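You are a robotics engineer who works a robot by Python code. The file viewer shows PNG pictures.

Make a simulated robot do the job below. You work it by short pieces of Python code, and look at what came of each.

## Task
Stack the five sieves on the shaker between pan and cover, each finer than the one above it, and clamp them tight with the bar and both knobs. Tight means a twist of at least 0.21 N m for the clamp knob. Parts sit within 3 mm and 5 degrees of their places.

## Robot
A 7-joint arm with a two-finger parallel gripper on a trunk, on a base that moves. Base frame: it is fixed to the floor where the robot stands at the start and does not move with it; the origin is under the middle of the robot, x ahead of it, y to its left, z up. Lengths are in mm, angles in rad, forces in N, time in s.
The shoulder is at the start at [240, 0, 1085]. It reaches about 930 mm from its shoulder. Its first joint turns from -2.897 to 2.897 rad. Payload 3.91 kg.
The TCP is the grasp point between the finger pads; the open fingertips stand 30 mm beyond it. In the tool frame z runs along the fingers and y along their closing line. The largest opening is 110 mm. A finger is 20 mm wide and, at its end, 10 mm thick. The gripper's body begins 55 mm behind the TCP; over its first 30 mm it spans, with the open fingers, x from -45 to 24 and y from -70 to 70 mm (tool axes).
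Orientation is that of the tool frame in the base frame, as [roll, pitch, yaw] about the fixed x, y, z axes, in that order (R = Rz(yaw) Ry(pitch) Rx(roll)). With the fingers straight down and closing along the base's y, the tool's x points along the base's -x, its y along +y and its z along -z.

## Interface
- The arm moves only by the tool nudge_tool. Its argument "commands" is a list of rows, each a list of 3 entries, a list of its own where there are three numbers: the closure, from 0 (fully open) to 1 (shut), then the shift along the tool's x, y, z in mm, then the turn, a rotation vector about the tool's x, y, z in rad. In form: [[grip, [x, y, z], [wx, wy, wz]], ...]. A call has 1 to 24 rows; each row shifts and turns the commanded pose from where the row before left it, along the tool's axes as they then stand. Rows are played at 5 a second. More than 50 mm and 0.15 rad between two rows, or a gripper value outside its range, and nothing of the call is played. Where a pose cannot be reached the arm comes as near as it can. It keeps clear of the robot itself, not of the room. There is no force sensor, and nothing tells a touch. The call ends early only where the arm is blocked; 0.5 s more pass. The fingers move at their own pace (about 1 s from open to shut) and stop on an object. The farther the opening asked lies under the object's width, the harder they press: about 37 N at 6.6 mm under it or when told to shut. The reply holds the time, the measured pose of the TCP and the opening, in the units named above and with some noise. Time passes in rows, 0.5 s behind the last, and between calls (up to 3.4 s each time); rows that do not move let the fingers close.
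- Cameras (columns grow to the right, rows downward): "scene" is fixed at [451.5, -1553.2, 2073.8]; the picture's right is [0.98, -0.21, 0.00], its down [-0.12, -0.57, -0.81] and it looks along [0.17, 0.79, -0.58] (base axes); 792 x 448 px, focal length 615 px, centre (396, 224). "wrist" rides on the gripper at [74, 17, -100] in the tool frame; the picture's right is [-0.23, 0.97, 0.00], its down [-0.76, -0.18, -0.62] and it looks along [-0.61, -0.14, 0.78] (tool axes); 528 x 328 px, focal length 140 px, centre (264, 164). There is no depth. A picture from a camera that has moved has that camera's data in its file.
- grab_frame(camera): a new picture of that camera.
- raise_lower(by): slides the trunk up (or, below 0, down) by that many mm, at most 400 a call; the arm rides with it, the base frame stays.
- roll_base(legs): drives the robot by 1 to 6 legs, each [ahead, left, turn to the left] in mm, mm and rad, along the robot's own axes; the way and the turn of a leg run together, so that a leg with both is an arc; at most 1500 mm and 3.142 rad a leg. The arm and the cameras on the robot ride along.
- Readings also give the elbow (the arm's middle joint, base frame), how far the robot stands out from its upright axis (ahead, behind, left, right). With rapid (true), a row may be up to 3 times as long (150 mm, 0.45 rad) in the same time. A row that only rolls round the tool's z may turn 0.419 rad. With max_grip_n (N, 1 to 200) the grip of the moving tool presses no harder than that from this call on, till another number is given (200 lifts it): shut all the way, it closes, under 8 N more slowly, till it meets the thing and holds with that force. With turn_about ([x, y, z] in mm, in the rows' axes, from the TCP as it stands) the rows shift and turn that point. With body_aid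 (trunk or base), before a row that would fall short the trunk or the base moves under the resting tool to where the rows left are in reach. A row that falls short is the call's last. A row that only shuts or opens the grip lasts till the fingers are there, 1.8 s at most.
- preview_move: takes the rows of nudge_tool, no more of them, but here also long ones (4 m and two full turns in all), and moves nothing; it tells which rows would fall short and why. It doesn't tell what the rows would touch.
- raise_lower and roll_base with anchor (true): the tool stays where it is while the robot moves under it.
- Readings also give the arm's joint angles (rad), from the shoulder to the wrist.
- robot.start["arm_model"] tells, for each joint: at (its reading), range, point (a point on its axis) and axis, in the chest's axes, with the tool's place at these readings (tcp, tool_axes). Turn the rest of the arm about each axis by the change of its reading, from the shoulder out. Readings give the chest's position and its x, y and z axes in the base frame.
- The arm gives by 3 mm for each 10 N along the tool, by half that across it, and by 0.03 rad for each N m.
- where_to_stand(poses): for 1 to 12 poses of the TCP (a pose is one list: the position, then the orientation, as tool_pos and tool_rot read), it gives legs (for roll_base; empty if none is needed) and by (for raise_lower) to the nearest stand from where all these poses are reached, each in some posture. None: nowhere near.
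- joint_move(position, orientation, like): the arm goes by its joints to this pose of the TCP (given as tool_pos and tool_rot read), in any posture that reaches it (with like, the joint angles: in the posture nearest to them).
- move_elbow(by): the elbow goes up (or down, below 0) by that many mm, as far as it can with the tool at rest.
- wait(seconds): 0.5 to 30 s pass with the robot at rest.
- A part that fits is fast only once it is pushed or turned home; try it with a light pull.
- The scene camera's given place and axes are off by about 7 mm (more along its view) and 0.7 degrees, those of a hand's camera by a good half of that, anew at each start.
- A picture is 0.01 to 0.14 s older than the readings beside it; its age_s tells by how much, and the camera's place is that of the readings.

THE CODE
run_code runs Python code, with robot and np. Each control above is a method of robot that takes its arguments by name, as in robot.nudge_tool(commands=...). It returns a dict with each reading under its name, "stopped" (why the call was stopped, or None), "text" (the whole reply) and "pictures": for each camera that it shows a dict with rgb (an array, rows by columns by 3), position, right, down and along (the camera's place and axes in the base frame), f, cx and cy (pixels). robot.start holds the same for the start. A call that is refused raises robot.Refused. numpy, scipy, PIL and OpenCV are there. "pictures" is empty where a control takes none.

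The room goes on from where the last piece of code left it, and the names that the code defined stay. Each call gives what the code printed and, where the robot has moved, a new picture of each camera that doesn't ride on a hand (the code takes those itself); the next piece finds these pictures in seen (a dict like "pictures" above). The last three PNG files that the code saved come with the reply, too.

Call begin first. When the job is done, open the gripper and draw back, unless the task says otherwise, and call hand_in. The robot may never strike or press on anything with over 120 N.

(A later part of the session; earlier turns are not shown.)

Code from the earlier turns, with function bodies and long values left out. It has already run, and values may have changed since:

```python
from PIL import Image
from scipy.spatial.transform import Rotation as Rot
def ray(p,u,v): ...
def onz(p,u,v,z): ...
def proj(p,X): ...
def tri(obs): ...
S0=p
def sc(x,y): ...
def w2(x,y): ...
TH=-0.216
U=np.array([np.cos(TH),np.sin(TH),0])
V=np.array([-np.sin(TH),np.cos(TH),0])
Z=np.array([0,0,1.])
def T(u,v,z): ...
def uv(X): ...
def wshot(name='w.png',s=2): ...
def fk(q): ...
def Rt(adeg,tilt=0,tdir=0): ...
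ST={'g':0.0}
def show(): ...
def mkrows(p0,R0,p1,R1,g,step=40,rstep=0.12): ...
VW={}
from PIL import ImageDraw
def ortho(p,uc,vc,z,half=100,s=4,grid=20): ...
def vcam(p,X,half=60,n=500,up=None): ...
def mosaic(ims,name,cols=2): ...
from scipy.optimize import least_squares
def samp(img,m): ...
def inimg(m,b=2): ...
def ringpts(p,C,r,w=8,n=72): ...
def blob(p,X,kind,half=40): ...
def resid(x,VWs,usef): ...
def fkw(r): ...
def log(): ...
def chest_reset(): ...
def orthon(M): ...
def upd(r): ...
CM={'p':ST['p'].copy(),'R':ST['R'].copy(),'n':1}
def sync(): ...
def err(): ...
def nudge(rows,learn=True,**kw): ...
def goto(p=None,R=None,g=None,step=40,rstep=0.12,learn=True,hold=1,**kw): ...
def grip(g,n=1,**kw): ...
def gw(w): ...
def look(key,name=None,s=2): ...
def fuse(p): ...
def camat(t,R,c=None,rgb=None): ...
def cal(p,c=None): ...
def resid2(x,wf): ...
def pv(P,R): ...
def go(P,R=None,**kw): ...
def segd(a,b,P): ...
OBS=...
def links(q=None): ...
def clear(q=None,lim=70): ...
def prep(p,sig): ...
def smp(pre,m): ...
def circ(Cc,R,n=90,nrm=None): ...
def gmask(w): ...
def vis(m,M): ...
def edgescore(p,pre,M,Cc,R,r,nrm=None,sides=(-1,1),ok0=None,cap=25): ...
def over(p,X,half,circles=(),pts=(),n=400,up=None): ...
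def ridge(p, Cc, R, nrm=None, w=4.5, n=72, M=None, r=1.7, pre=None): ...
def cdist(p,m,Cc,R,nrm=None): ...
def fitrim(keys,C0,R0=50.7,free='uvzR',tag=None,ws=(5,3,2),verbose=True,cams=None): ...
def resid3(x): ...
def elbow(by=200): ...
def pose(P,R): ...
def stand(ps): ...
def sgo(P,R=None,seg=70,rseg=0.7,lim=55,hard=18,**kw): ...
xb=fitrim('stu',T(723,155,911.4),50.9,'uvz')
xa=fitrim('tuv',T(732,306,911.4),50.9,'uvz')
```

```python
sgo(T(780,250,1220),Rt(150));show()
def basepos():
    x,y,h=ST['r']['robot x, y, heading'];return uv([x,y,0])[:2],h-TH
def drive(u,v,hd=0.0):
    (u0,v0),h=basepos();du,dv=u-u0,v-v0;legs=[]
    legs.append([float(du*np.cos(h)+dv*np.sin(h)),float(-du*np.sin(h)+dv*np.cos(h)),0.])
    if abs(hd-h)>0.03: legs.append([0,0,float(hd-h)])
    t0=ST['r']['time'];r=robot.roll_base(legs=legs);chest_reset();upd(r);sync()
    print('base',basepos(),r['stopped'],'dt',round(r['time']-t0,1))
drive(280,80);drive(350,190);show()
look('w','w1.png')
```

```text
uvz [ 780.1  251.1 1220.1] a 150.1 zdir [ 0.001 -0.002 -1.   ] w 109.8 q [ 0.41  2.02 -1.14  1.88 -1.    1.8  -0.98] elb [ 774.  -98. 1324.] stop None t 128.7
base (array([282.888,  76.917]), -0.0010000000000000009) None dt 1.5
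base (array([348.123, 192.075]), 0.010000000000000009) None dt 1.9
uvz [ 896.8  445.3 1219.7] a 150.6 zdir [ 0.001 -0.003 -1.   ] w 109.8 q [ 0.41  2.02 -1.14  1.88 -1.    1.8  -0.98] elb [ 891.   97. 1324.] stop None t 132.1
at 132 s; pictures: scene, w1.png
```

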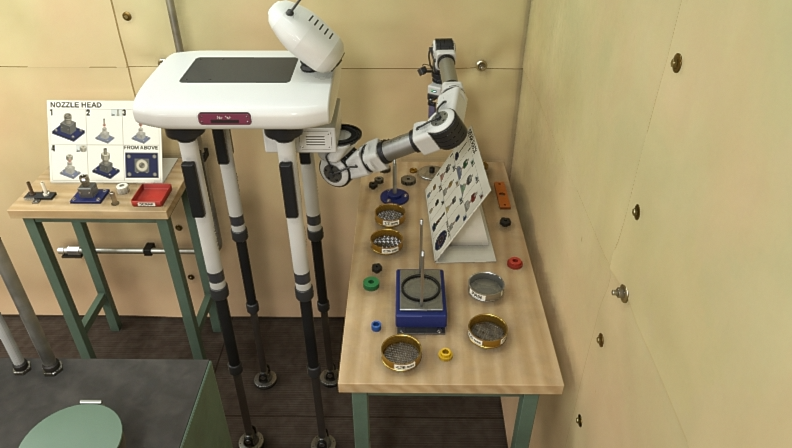

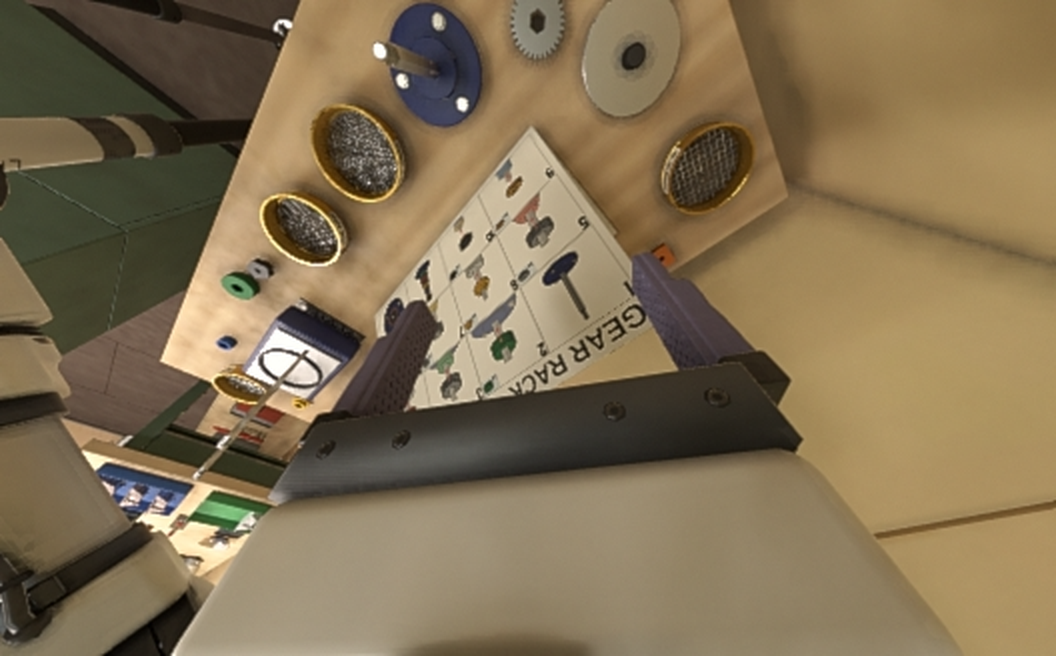

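```python
print('back wall floor',uv(onz(S0,502,400,0)),uv(onz(S0,503,440,0)),'left wall floor',uv(onz(S0,230,317,0)),uv(onz(S0,340,317,0)),uv(onz(cal(VW['s']),800/2,291/2,0)))
pw=cal(VW['w'])
print('corner',uv(onz(pw,787/2,197/2,880)),'poster',uv(onz(pw,531/2,127/2,880)),uv(onz(pw,617/2,230/2,880)))
sgo(T(1030,500,1225),Rt(100));show();look('x','w1.png')
sgo(T(1080,380,1225),Rt(60));show();look('y','w2.png')
sgo(T(1060,300,1225),Rt(0));show();look('z','w3.png')
```

```text
back wall floor [1202.948  223.059    0.   ] [1181.222   32.625    0.   ] left wall floor [-29.881 702.184   0.   ] [495.119 704.991   0.   ] [-426.344  728.222    0.   ]
corner [1171.715  708.476  880.   ] poster [857.216 487.55  880.   ] [1046.423  499.234  880.   ]
uvz [1029.3  500.4 1223.1] a 100.0 zdir [-0.  0. -1.] w 109.8 q [ 0.17  2.04 -1.39  1.37 -1.13  1.82 -0.44] elb [ 907.  174. 1324.] stop None t 135.3
uvz [1078.7  379.5 1225. ] a 60.3 zdir [ 0.001  0.003 -1.   ] w 109.8 q [ 0.46  2.06 -1.38  1.42 -1.1   1.8   0.02] elb [ 887.   90. 1330.] stop None t 137.6
uvz [1059.2  300.5 1224.4] a -0.2 zdir [ 0.003  0.004 -1.   ] w 109.8 q [ 0.7   2.07 -1.32  1.59 -1.05  1.78  1.02] elb [ 848.   20. 1339.] stop None t 140.3
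at 140 s; pictures: scene, w1.png, w2.png, w3.png
```

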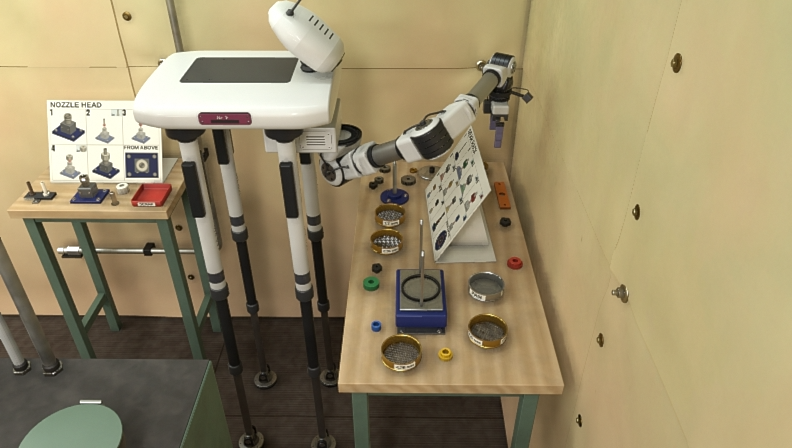

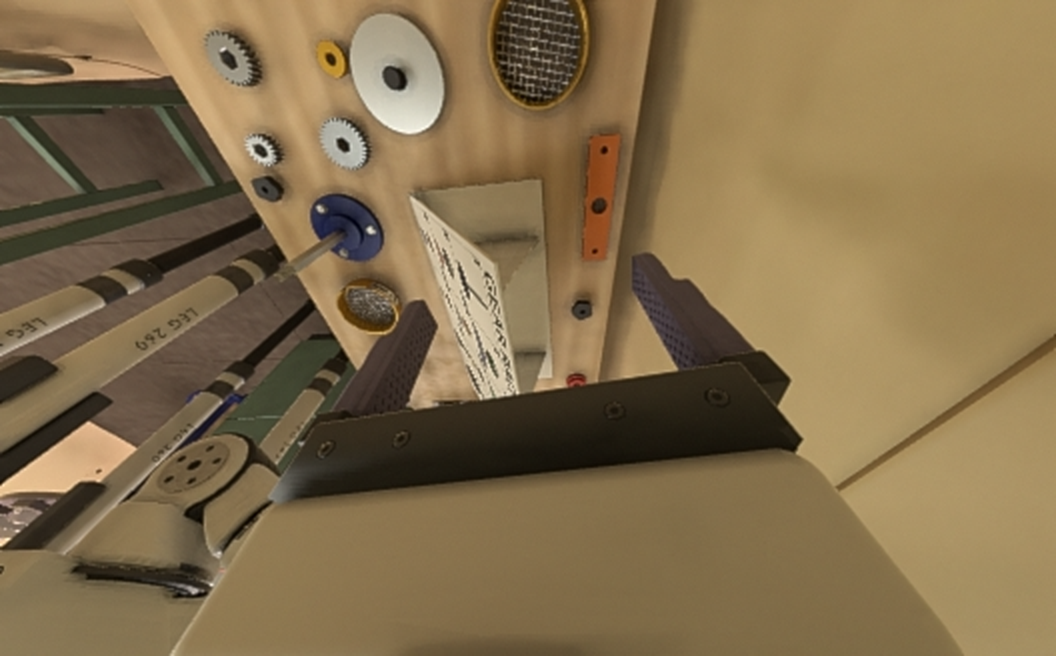

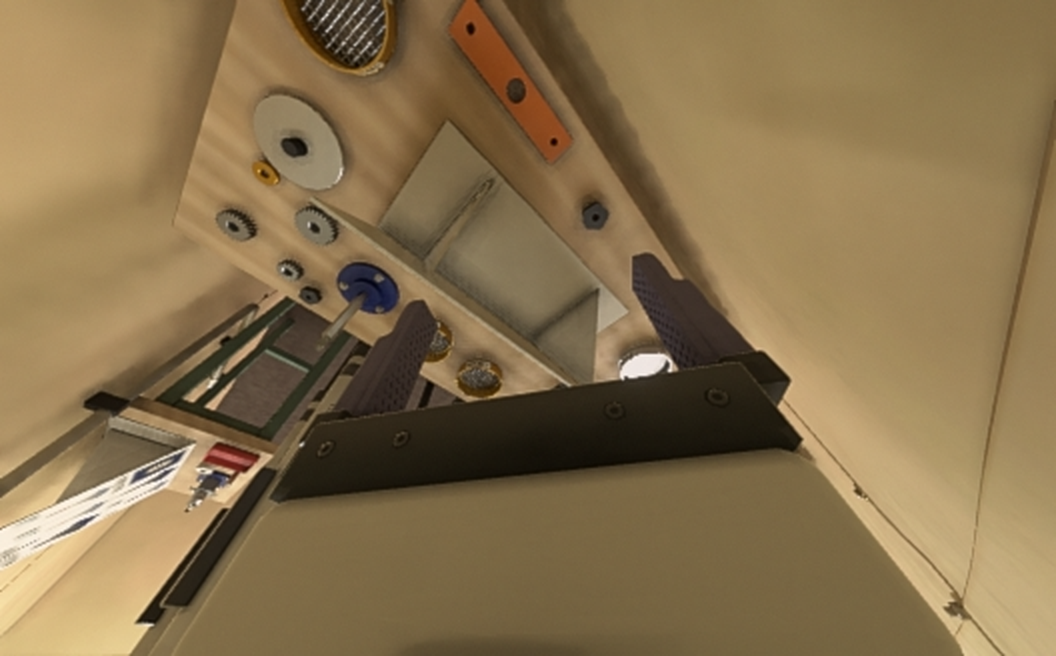

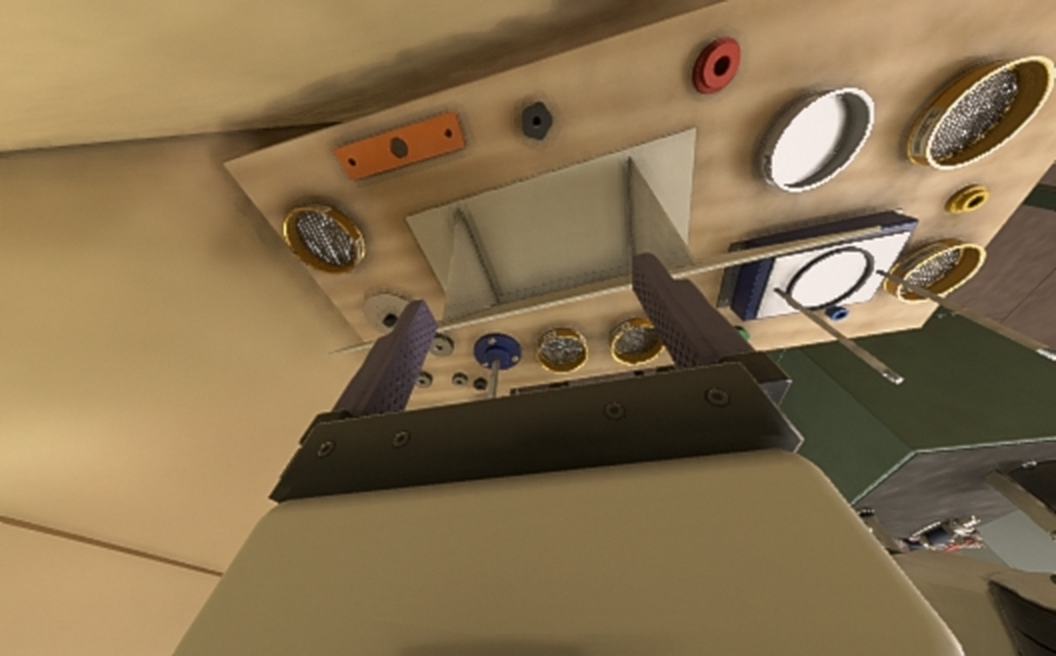

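```python
def trk(n,o,s=2):
    X,res=tri([((S0 if k=='S' else cal(VW[k])),x/(1 if k=='S' else s),y/(1 if k=='S' else s)) for k,(x,y) in o.items()]);print(n,uv(X).round(1),res);return X
bh1=trk('barhole far',{'x':(604,150),'y':(471,29),'z':(353,162)})
bh2=trk('barhole near',{'x':(594,251),'y':(554,142),'z':(448,133)})
bc=trk('bar c',{'x':(599,206),'y':(516,91),'z':(399,148)})
k1=trk('knob1',{'x':(582,311),'y':(595,215),'z':(536,121)})
k3=trk('knob3',{'x':(264,187),'y':(307,296),'z':(480,385)})
cv=trk('cover knob',{'x':(393,78),'y':(290,147),'w':(635,54)})
pt1=trk('poster top far',{'x':(497,263),'y':(311,197),'z':(331,352)})
pt2=trk('poster top near',{'z':(885,227),'S':sc(643,283)})
trk('poster base',{'x':(541,180),'y':(448,121),'z':(406,216)})
trk('table corner',{'w':(787,197),'z':(224,163)})
trk('table corner2',{'y':(173,224),'c':(178,377)})
def lineplane(obs):
    A=[];b=[]
    for k,p1,p2 in obs:
        c=cal(VW[k]);o,d1=ray(c,p1[0]/2,p1[1]/2);_,d2=ray(c,p2[0]/2,p2[1]/2);n=np.cross(d1,d2);n/=np.linalg.norm(n);A.append(uv(n));b.append(n@o)
    return np.array(A),np.array(b)
A,b=lineplane([('x',(840,488),(1055,337)),('y',(1050,20),(968,590)),('b',(760,284),(1055,508)),('d',(0,563),(205,602))]);print(A,b,'back seam u,z at v=300',np.linalg.lstsq(A[:,[0,2]],b-A[:,1]*np.array([400,400,-100,-100]),rcond=None)[:2])
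A,b=lineplane([('z',(0,518),(222,575)),('w',(877,537),(1055,502))]);print(A,b,'left seam v,z',np.linalg.lstsq(A[:,[1,2]],b-A[:,0]*1000,rcond=None)[:2])
xe=fitrim('wxz',T(1049,625,911.4),50.9,'uvz')
mosaic([vcam(cal(VW[k]),X,h,400)['rgb'] for k,X,h in (('w',T(*xe[:3]),60),('x',T(*xe[:3]),60),('z',T(*xe[:3]),60),('x',k1,30),('z',k1,30),('x',k3,30),('s',T(703,22,895),30),('u',T(703,22,895),30),('y',cv,65))],'m.png',3)
```

```text
barhole far [1132.9  529.   886.3] [0.2, 0.5, 0.7]
barhole near [1133.3  388.9  887.6] [1.0, 0.3, 1.1]
bar c [1133.1  458.8  888.3] [0.1, 0.7, 0.8]
knob1 [1120.1  276.8  895.9] [1.5, 1.2, 0.8]
knob3 [660.1 511.1 893.9] [0.6, 2.0, 2.3]
cover knob [884.2 612.9 905.5] [0.7, 0.8, 0.6]
poster top far [1007.8  495.4 1142.2] [0.5, 1.4, 1.0]
poster top near [1027.    60.4 1132.9] [7.5, 7.5]
poster base [1049.1  496.8  880.3] [0.7, 1.2, 1.7]
table corner [1173.4  709.7  878.2] [0.4, 0.4]
table corner2 [629.7 708.1 884.9] [0.1, 0.1]
[[ 0.387  0.012  0.922]
 [-0.695 -0.007 -0.719]
 [-0.689 -0.724  0.008]
 [ 0.122 -0.006  0.992]] [ 1628.765 -1744.589  -530.5    1393.161] back seam u,z at v=300 (array([ 997.055, 1342.36 ]), array([16299.835]))
[[-0.002  0.165  0.986]
 [ 0.179  0.027  0.983]] [1351.371 1463.101] left seam v,z (array([ 477.82 , 1292.197]), array([], dtype=float64))
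wxz [1047.93   628.226  910.018   50.9      0.       0.   ] n 175 mad 0.54
at 140 s; pictures: m.png
```

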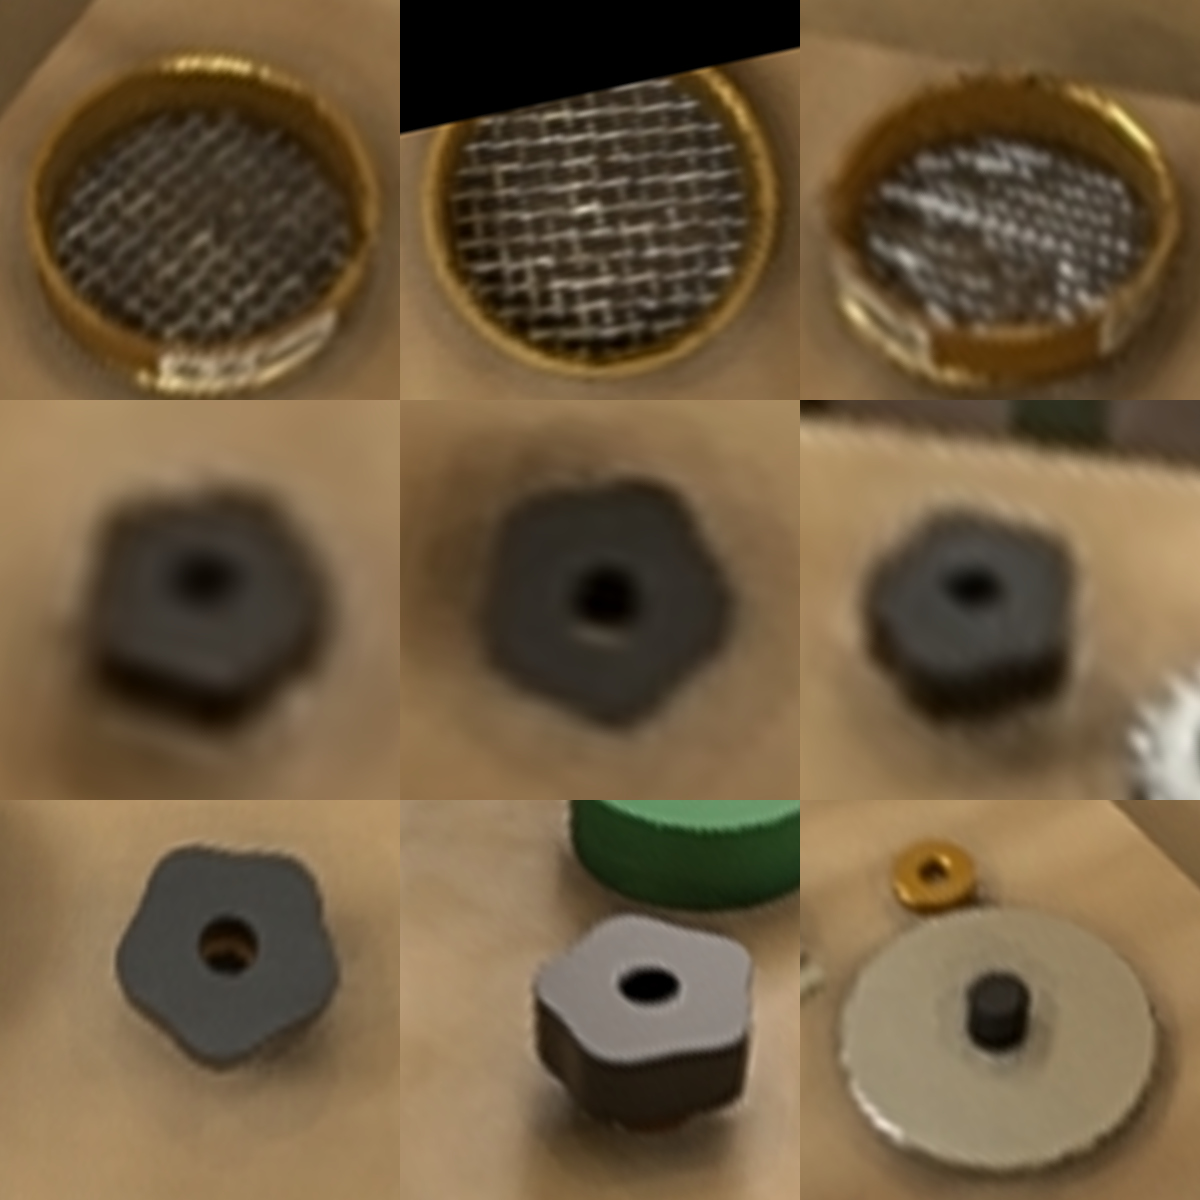

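```python
OBS['poster']=np.array([T(860+s*150,v,880+s*263) for s in np.linspace(0,1,27) for v in np.linspace(58,500,45)])
sgo(T(960,150,1225),Rt(-30));show()
drive(280,80);drive(232,0);show()
sgo(T(930,-60,1200),Rt(-90));elbow();show()
sgo(T(967,-60,1050),Rt(-90),g=gw(30));elbow();show();print(clear(),err());look('p1','w1.png')
sgo(T(967,-40,990),Rt(-90));elbow();show();print(clear(),err());look('p2','w2.png')
for k in ('p1','p2'): fitrim([k],T(1017,-60,911.4),50.9,'uvz')
xp=fitrim(['p1','p2'],T(1017,-60,911.4),50.9,'uvz')
```

```text
uvz [ 960.2  150.4 1225.1] a -29.9 zdir [ 0.  0. -1.] w 109.8 q [ 1.24  2.   -1.08  1.94 -0.98  1.83  1.42] elb [ 722.  -99. 1321.] stop None t 143.1
base (array([279.07 ,  80.789]), 0.008000000000000007) None dt 1.8
base (array([229.959,   4.593]), 0.008000000000000007) None dt 1.8
uvz [ 844.7  -39.3 1225. ] a -30.0 zdir [-0.    -0.001 -1.   ] w 109.8 q [ 1.24  2.   -1.08  1.94 -0.98  1.83  1.42] elb [ 608. -289. 1319.] stop None t 146.7
uvz [ 930.1  -59.7 1201.1] a -90.0 zdir [-0.002 -0.004 -1.   ] w 109.8 q [ 1.14  2.15 -1.39  1.7  -0.97  1.65  2.22] elb [ 627. -250. 1360.] stop None t 150.2
uvz [ 965.8  -59.2 1049.9] a -89.9 zdir [ 0.002 -0.001 -1.   ] w 29.7 q [ 1.02  2.15 -1.8   1.78 -1.03  1.26  2.19] elb [ 665. -238. 1346.] stop None t 154.3
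{} (array([-1. ,  0.6, -0.2]), array([-0.04, -0.08,  0.08]))
uvz [965.3 -39.8 991.5] a -89.9 zdir [ 0.002 -0.001 -1.   ] w 29.7 q [ 0.92  2.14 -1.96  1.82 -1.05  1.11  2.24] elb [ 686. -221. 1343.] stop None t 156.1
{'hand-poster': 56} (array([-1.5,  0.1,  1. ]), array([-0.05, -0.12,  0.07]))
['p1'] [1017.408  -59.583  909.103   50.9      0.       0.   ] n 61 mad 0.2
['p2'] [1017.592  -61.053  909.465   50.9      0.       0.   ] n 60 mad 0.21
['p1', 'p2'] [1017.348  -60.683  910.157   50.9      0.       0.   ] n 121 mad 0.5
at 156 s; pictures: scene, w1.png, w2.png
```

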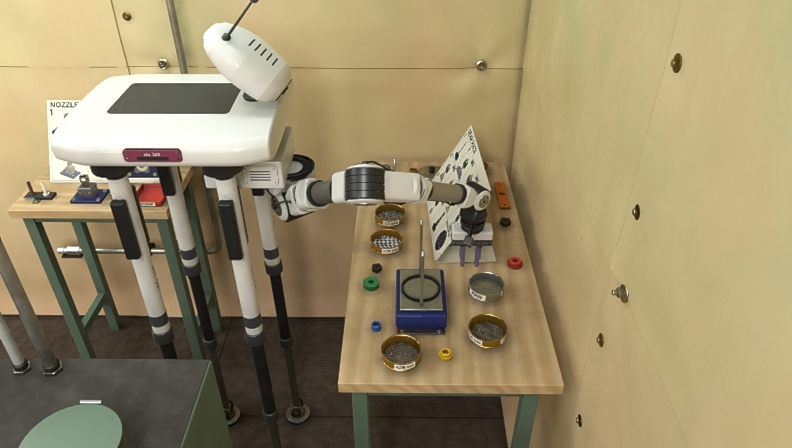

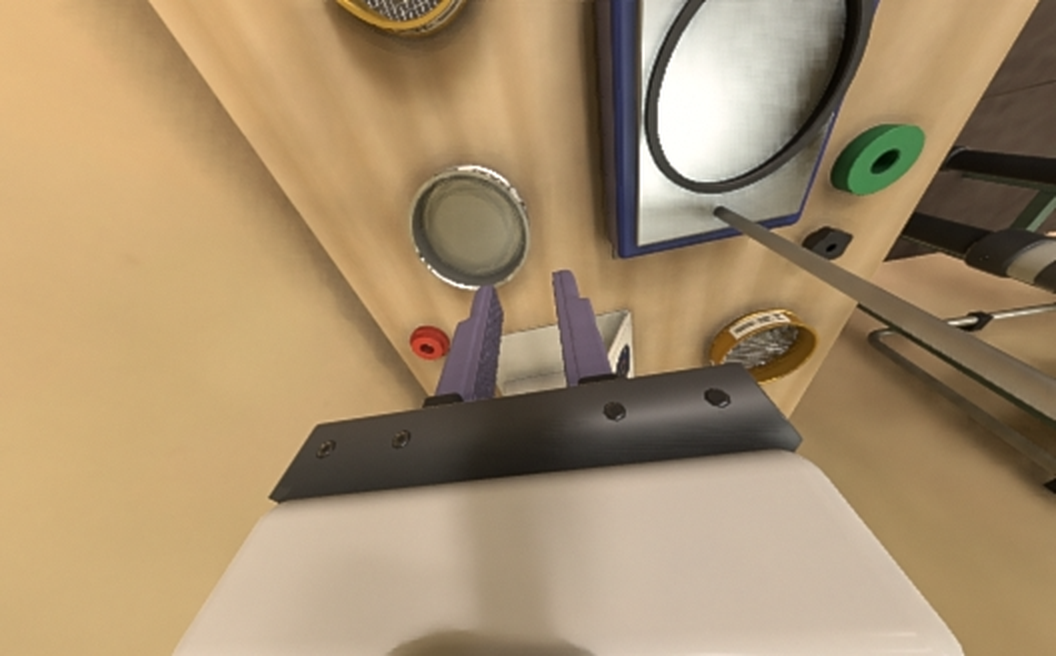

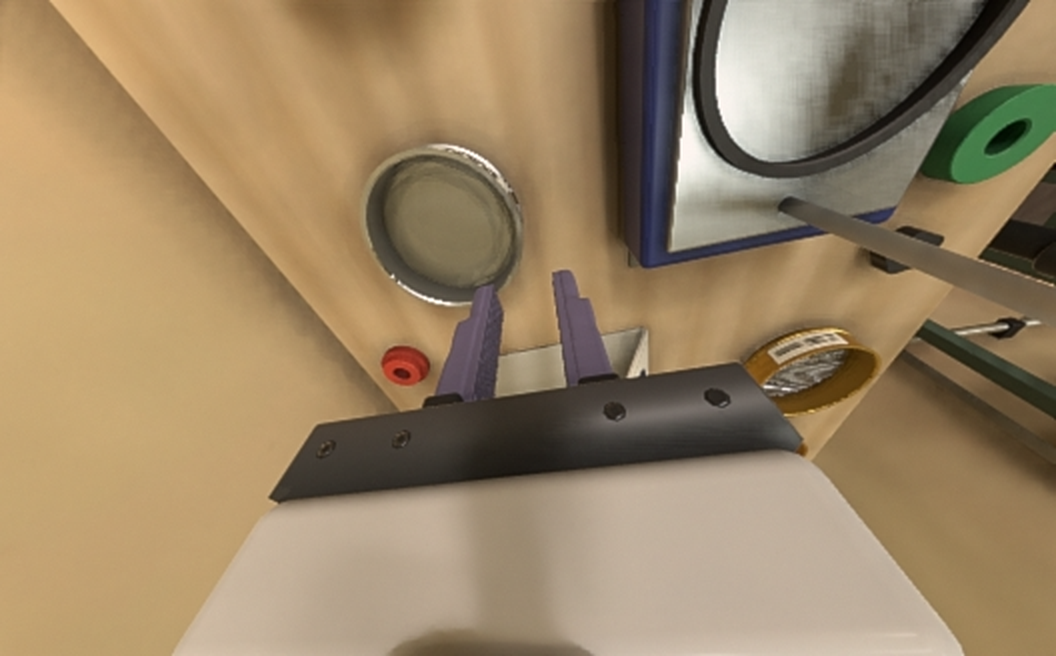

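```python
sgo(T(966.8,-60.5,960),Rt(-90),g=gw(20));elbow();print(clear())
goto(T(966.8,-60.5,925),Rt(-90),step=15);show();print(clear(),err());p=look('p3','w1.png')
x=fitrim(['p3'],T(1017,-60,911.4),50.9,'uvz')
def intool(x,k): p=VW[k];return p['fR'].T@(T(*x[:3])-p['ft'])
print(intool(x,'p3'))
over(cal(p),T(*x[:3]),75,[(T(*x[:3]),50.9)],n=600).save('m.png')
```

```text
{}
uvz [967.6 -61.2 925.7] a -90.0 zdir [ 0.003 -0.001 -1.   ] w 19.8 q [ 0.9   2.05 -2.06  1.81 -1.16  1.02  2.25] elb [ 700. -236. 1303.] stop None t 158.8
{'fore1-rod1': 53} (array([ 0.7, -0.6,  0.6]), array([-0.03, -0.13,  0.  ]))
['p3'] [1017.032  -60.415  912.233   50.9      0.       0.   ] n 41 mad 0.14
[ -0.394 -49.113  13.299]
at 159 s; pictures: scene, w1.png, m.png
```

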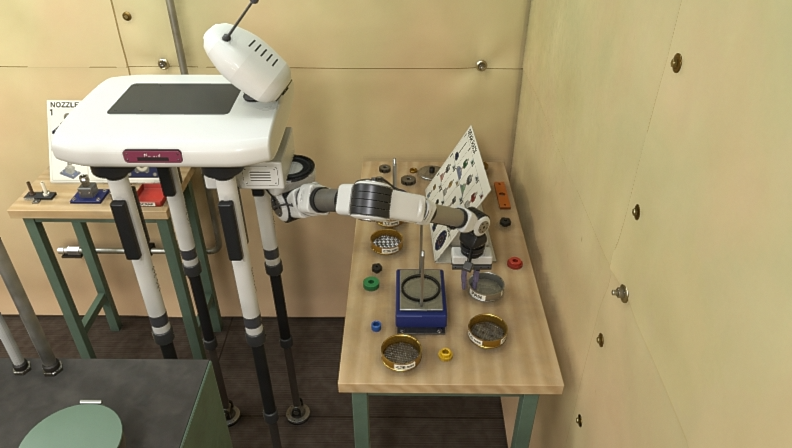

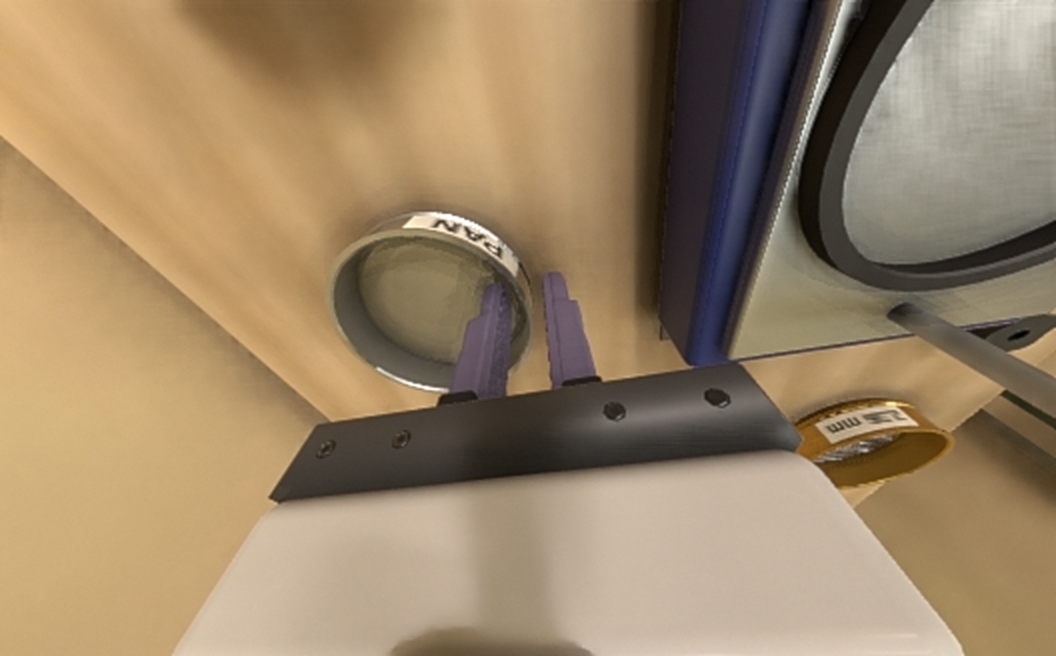

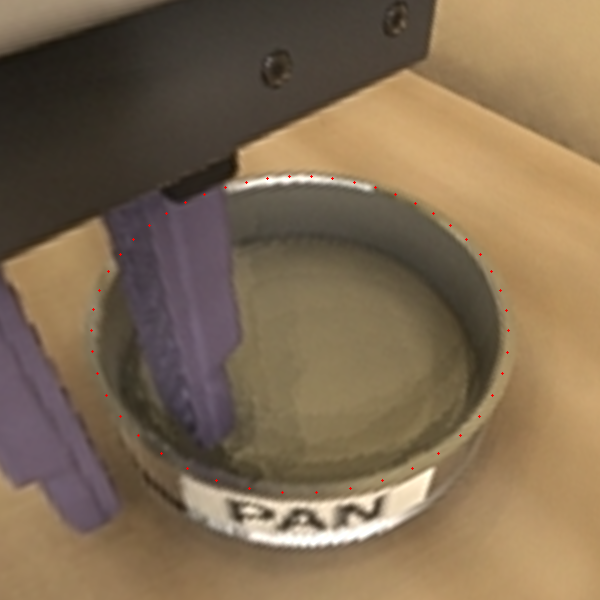

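```python
def held(k,c0=(0,-50,13.5),free='uvzab',name=None):
    p=VW[k];c=cal(p);C0=p['ft']+p['fR']@np.array(c0,float)
    x=fitrim([k],C0,50.9,free,verbose=False);n=T(x[4],x[5],1);n/=np.linalg.norm(n)
    ct=intool(x,k);nt=p['fR'].T@n
    print(k,'centre in tool',ct.round(2),'normal in tool',nt.round(4),'world',x[:3].round(1),'tilt deg',np.degrees(x[4:6]).round(2))
    if name: over(c,T(*x[:3]),75,[(T(*x[:3]),50.9,n)],n=600).save(name)
    return ct,nt
held('p3')
goto(CM['p']-U*0.8,learn=False)
grip(1,3);show();print(err());look('p4');held('p4')
goto(CM['p']+Z*25,step=10);show();print(err(),clear());look('p5','w1.png');H=held('p5',name='m.png')
```

```text
p3 centre in tool [  0.45 -46.35  13.76] normal in tool [-0.02   0.07  -0.997] world [1014.3  -61.3  911.8] tilt deg [-4.19  1.22]
uvz [966.8 -60.8 925. ] a -89.9 zdir [ 0.001 -0.    -1.   ] w 3.0 q [ 0.91  2.03 -2.05  1.81 -1.18  1.04  2.26] elb [ 701. -236. 1300.] stop None t 160.5
(array([ 0.7, -0.2, -0.1]), array([-0.02, -0.06,  0.05]))
p4 centre in tool [  3.96 -38.22   1.25] normal in tool [-0.076 -0.022 -0.997] world [1004.8  -64.5  923.7] tilt deg [1.18 4.38]
uvz [966.  -60.4 949.8] a -90.0 zdir [ 0.001 -0.    -1.   ] w 3.0 q [ 0.97  1.98 -1.92  1.82 -1.22  1.16  2.28] elb [ 690. -248. 1290.] stop None t 161.7
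(array([-0.1,  0.1, -0.3]), array([-0.01, -0.03,  0.01])) {'fore1-rod1': 53}
p5 centre in tool [  4.79 -35.56  -2.83] normal in tool [-0.091 -0.057 -0.994] world [1001.8  -64.9  953.4] tilt deg [3.26 5.27]
at 162 s; pictures: scene, w1.png, m.png
```

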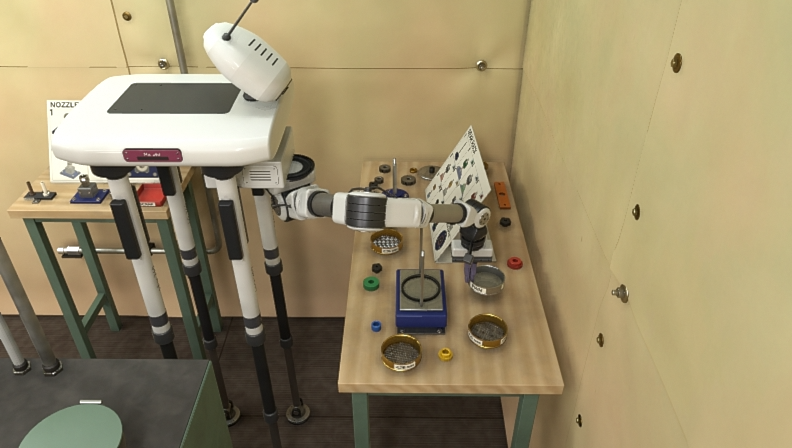

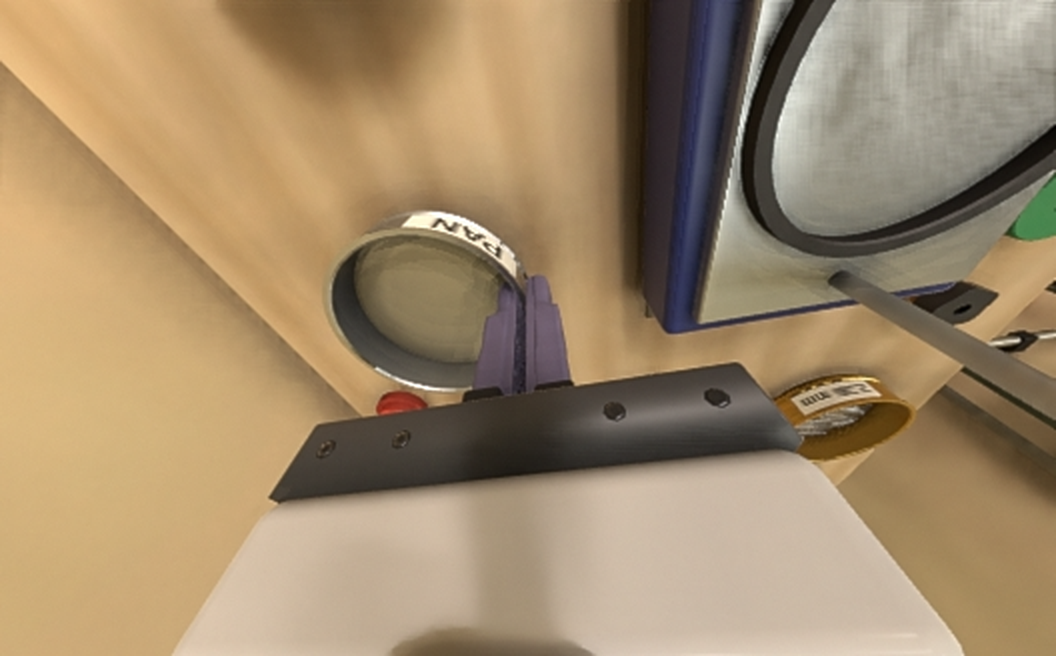

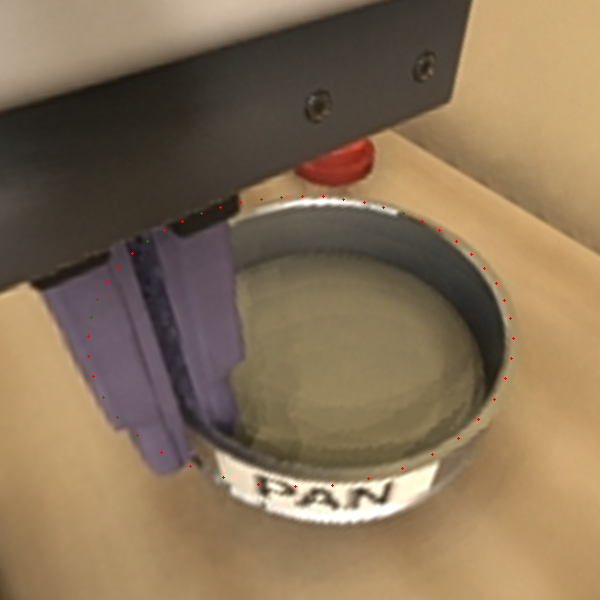

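```python
def tcam(k): return camat(np.zeros(3),np.eye(3),None,VW[k]['rgb'])
def tcirc(c,R,n=48,nrm=(0,0,1)):
    nrm=np.array(nrm,float);nrm/=np.linalg.norm(nrm);e1=np.array([1.,0,0]);e1-=nrm*(e1@nrm);e1/=np.linalg.norm(e1);e2=np.cross(nrm,e1)
    a=np.linspace(0,2*np.pi,n,endpoint=False);return np.array(c)+R*(np.outer(np.cos(a),e1)+np.outer(np.sin(a),e2))
def tover(k,circs,X=(0,-45,25),half=75,n=600):
    q=vcam(tcam(k),np.array(X,float),half,n,up=[0,0,-1]);im=Image.fromarray(q['rgb']);d=ImageDraw.Draw(im)
    for cc in circs:
        for x,y in proj(q,tcirc(*cc)): d.ellipse([x-1,y-1,x+1,y+1],fill=(255,0,0))
    return im
cs=[((0,-50.3,13.5),50.9)]
a=np.array(tover('p4',[])).astype(float);b=np.array(tover('p5',[])).astype(float)
mosaic([tover(k,cs) for k in ('p3','p4','p5')]+[np.stack([a.mean(2),b.mean(2),b.mean(2)],-1).astype(np.uint8)],'m.png')
```

```text
at 162 s; pictures: m.png
```

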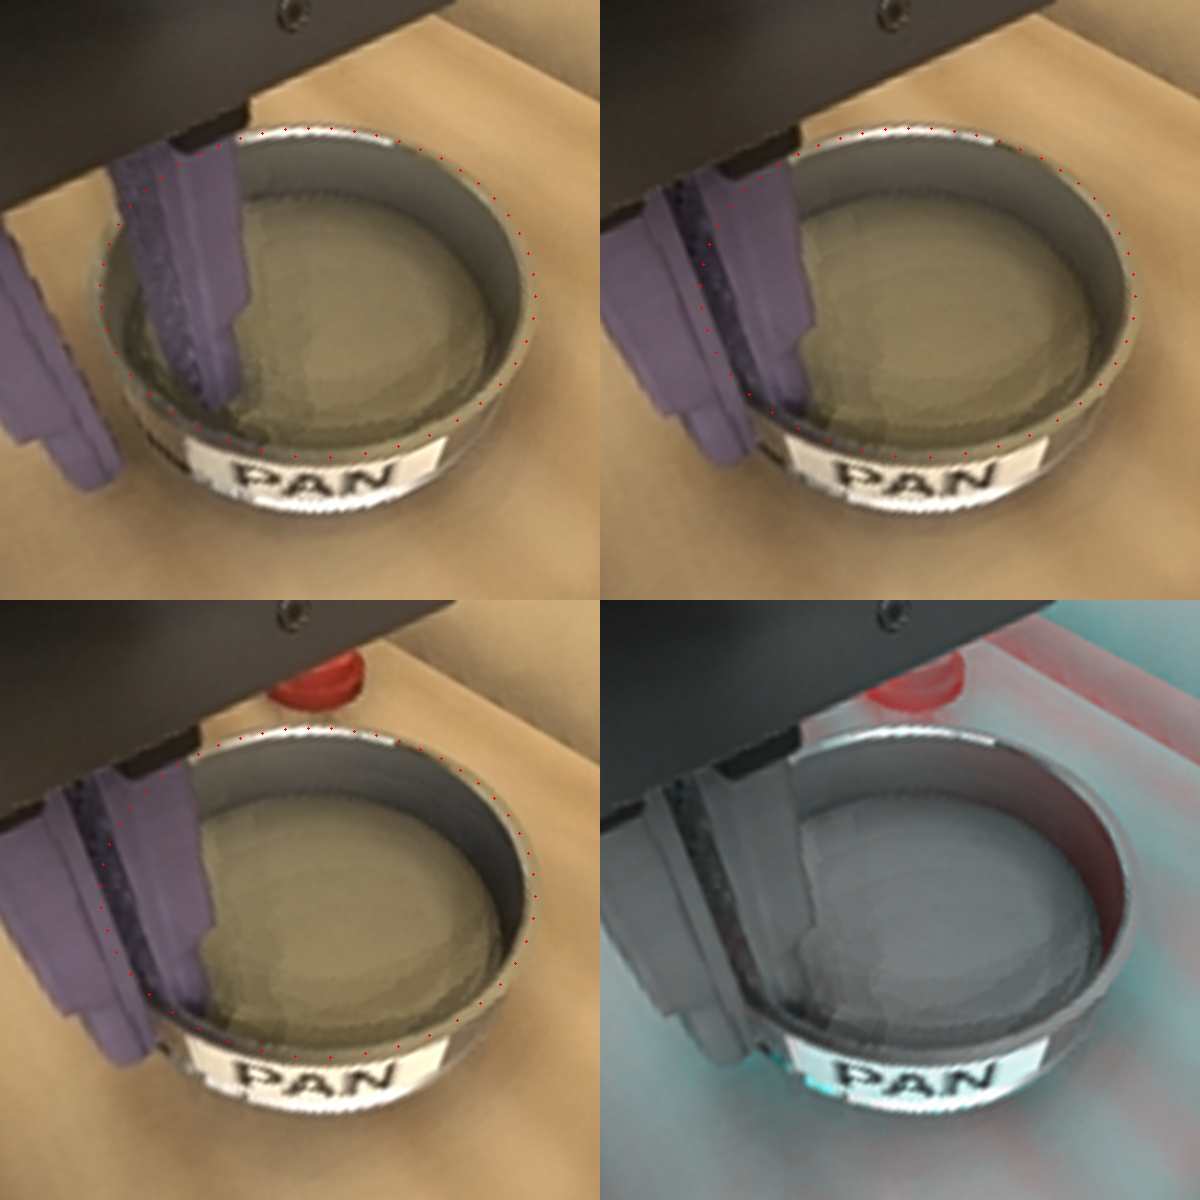

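```python
def ringedges(k,C,w=13,n=72):
    p=cal(VW[k]);M=gmask(VW[k].get('w',110));g=p['rgb'].astype(float).mean(2)
    rr=np.linspace(52-w,52+w,131);aa=np.linspace(0,2*np.pi,n,endpoint=False)
    X=C+np.cos(aa)[:,None,None]*rr[None,:,None]*U+np.sin(aa)[:,None,None]*rr[None,:,None]*V
    m=proj(p,X);I=samp(g,m);ok=vis(m,M).all(1);inn=[];out=[]
    for i in np.where(ok)[0]:
        s=I[i];j=45+np.argmin(s[45:86])
        if s[j]>70: continue
        for sg,L in((-1,inn),(1,out)):
            t=s[j::sg];top=t.max()
            if top-s[j]<70: continue
            G=np.gradient(t);a=np.argmax(t>s[j]+0.45*(top-s[j]));lo=max(a-6,1);a=lo+np.argmax(G[lo:a+6])
            L.append(m[i,j+sg*a])
    return np.array(inn).reshape(-1,2),np.array(out).reshape(-1,2)
def radat(p,m,C2,z):
    d=p['along']+np.outer((m[:,0]-p['cx'])/p['f'],p['right'])+np.outer((m[:,1]-p['cy'])/p['f'],p['down'])
    X=p['position']+d*((z-p['position'][2])/d[:,2])[:,None];return np.linalg.norm(uv(X)[:,:2]-C2,axis=1)
RG=np.array([825.3,-116.8,938,944,49.5,54.5])
def fitring(keys,free=range(6),x0=None):
    x=(RG if x0 is None else x0).copy();ii=list(free);E={k:ringedges(k,T(x[0],x[1],(x[2]+x[3])/2)) for k in keys};ps={k:cal(VW[k]) for k in keys}
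    def f(y):
        z=x.copy();z[ii]=y;o=[]
        for k,(a,b) in E.items():
            o.append(np.maximum(radat(ps[k],a,z[:2],z[2]),radat(ps[k],a,z[:2],z[3]))-z[4]);o.append(np.minimum(radat(ps[k],b,z[:2],z[2]),radat(ps[k],b,z[:2],z[3]))-z[5])
        return np.concatenate(o)
    o=least_squares(f,x[ii],loss='cauchy',f_scale=.5);x[ii]=o.x;print(keys,x.round(2),len(o.fun),np.median(np.abs(o.fun)).round(2));return x
RG=fitring(list('abcdefghij')+['p1','p2','p3','p5','m','u'])
for k in ['a','b','c','d','p1','p2','p5','m','u']: fitring([k],[0,1])
def ringover(k,n=500):
    return over(cal(VW[k]),T(*RG[:3]),70,[(T(RG[0],RG[1],RG[3]),RG[4]),(T(RG[0],RG[1],RG[3]),RG[5])],n=n)
mosaic([ringover(k) for k in ('p1','p2','p5','u')],'m.png')
```

```text
['a', 'b', 'c', 'd', 'e', 'f', 'g', 'h', 'i', 'j', 'p1', 'p2', 'p3', 'p5', 'm', 'u'] [ 825.21 -117.18  938.63  946.     49.27   54.53] 1767 0.41
['a'] [ 824.95 -117.27  938.63  946.     49.27   54.53] 139 0.24
['b'] [ 825.   -117.56  938.63  946.     49.27   54.53] 134 0.13
['c'] [ 825.16 -117.    938.63  946.     49.27   54.53] 142 0.35
['d'] [ 825.06 -117.01  938.63  946.     49.27   54.53] 127 0.24
['p1'] [ 825.4  -117.25  938.63  946.     49.27   54.53] 85 0.15
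['p2'] [ 825.6  -118.48  938.63  946.     49.27   54.53] 64 0.18
['p5'] [ 824.8  -117.45  938.63  946.     49.27   54.53] 68 0.23
['m'] [ 825.76 -117.32  938.63  946.     49.27   54.53] 85 0.62
['u'] [ 826.25 -118.39  938.63  946.     49.27   54.53] 102 1.49
at 162 s; pictures: m.png
```

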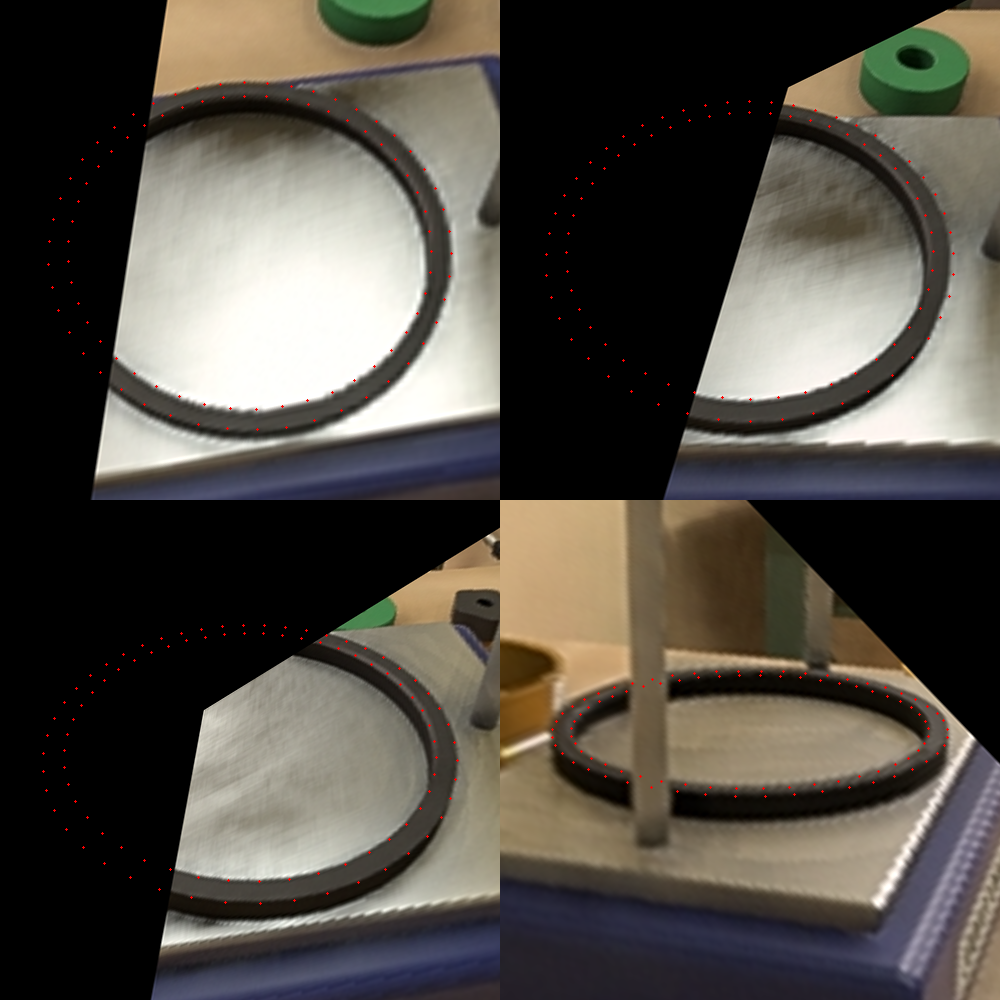

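```python
sgo(T(966,-75,1200),Rt(-90));show()
sgo(T(775.2,-117.3,1200),Rt(-90));show();look('q1')
sgo(T(775.2,-117.3,1120),Rt(-90),step=25);show();look('q2','w1.png')
sgo(T(775.2,-117.3,1050),Rt(-90),step=25);show();print(err(),clear());look('q3','w2.png')
for k in('q1','q2','q3'): print(uv(VW[k]['ft'] if 'ft' in VW[k] else (fuse(VW[k]) or VW[k]['ft'])))
mosaic([ringover(k) for k in ('q1','q2','q3')]+[tover('q3',cs,n=500)],'m.png')
```

```text
uvz [ 967.4  -74.8 1200.1] a -89.9 zdir [ 0.002  0.001 -1.   ] w 0.0 q [ 1.05  2.06 -1.38  1.57 -1.08  1.74  2.18] elb [ 660. -250. 1329.] stop None t 166.2
uvz [ 775.7 -117.3 1198.5] a -90.0 zdir [-0.001 -0.    -1.   ] w 0.0 q [ 1.58  1.92 -1.01  2.13 -0.96  1.81  2.31] elb [ 503. -327. 1298.] stop None t 168.9
uvz [ 775.7 -117.5 1120.1] a -90.0 zdir [-0.003  0.    -1.   ] w 0.0 q [ 1.59  1.83 -1.16  2.26 -1.1   1.7   2.34] elb [ 497. -339. 1264.] stop None t 170.5
uvz [ 774.2 -116.1 1049.1] a -89.9 zdir [-0.002  0.    -1.   ] w 0.0 q [ 1.6   1.75 -1.33  2.36 -1.27  1.61  2.37] elb [ 498. -350. 1231.] stop None t 172.3
(array([-0.8,  1. , -0.7]), array([0.01, 0.09, 0.06])) {'hand-rod1': 46, 'hand-rod2': 45}
[ 775.81  -117.071 1198.944]
[ 775.815 -117.32  1120.072]
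[ 774.29  -116.078 1049.387]
at 172 s; pictures: scene, w1.png, w2.png, m.png
```

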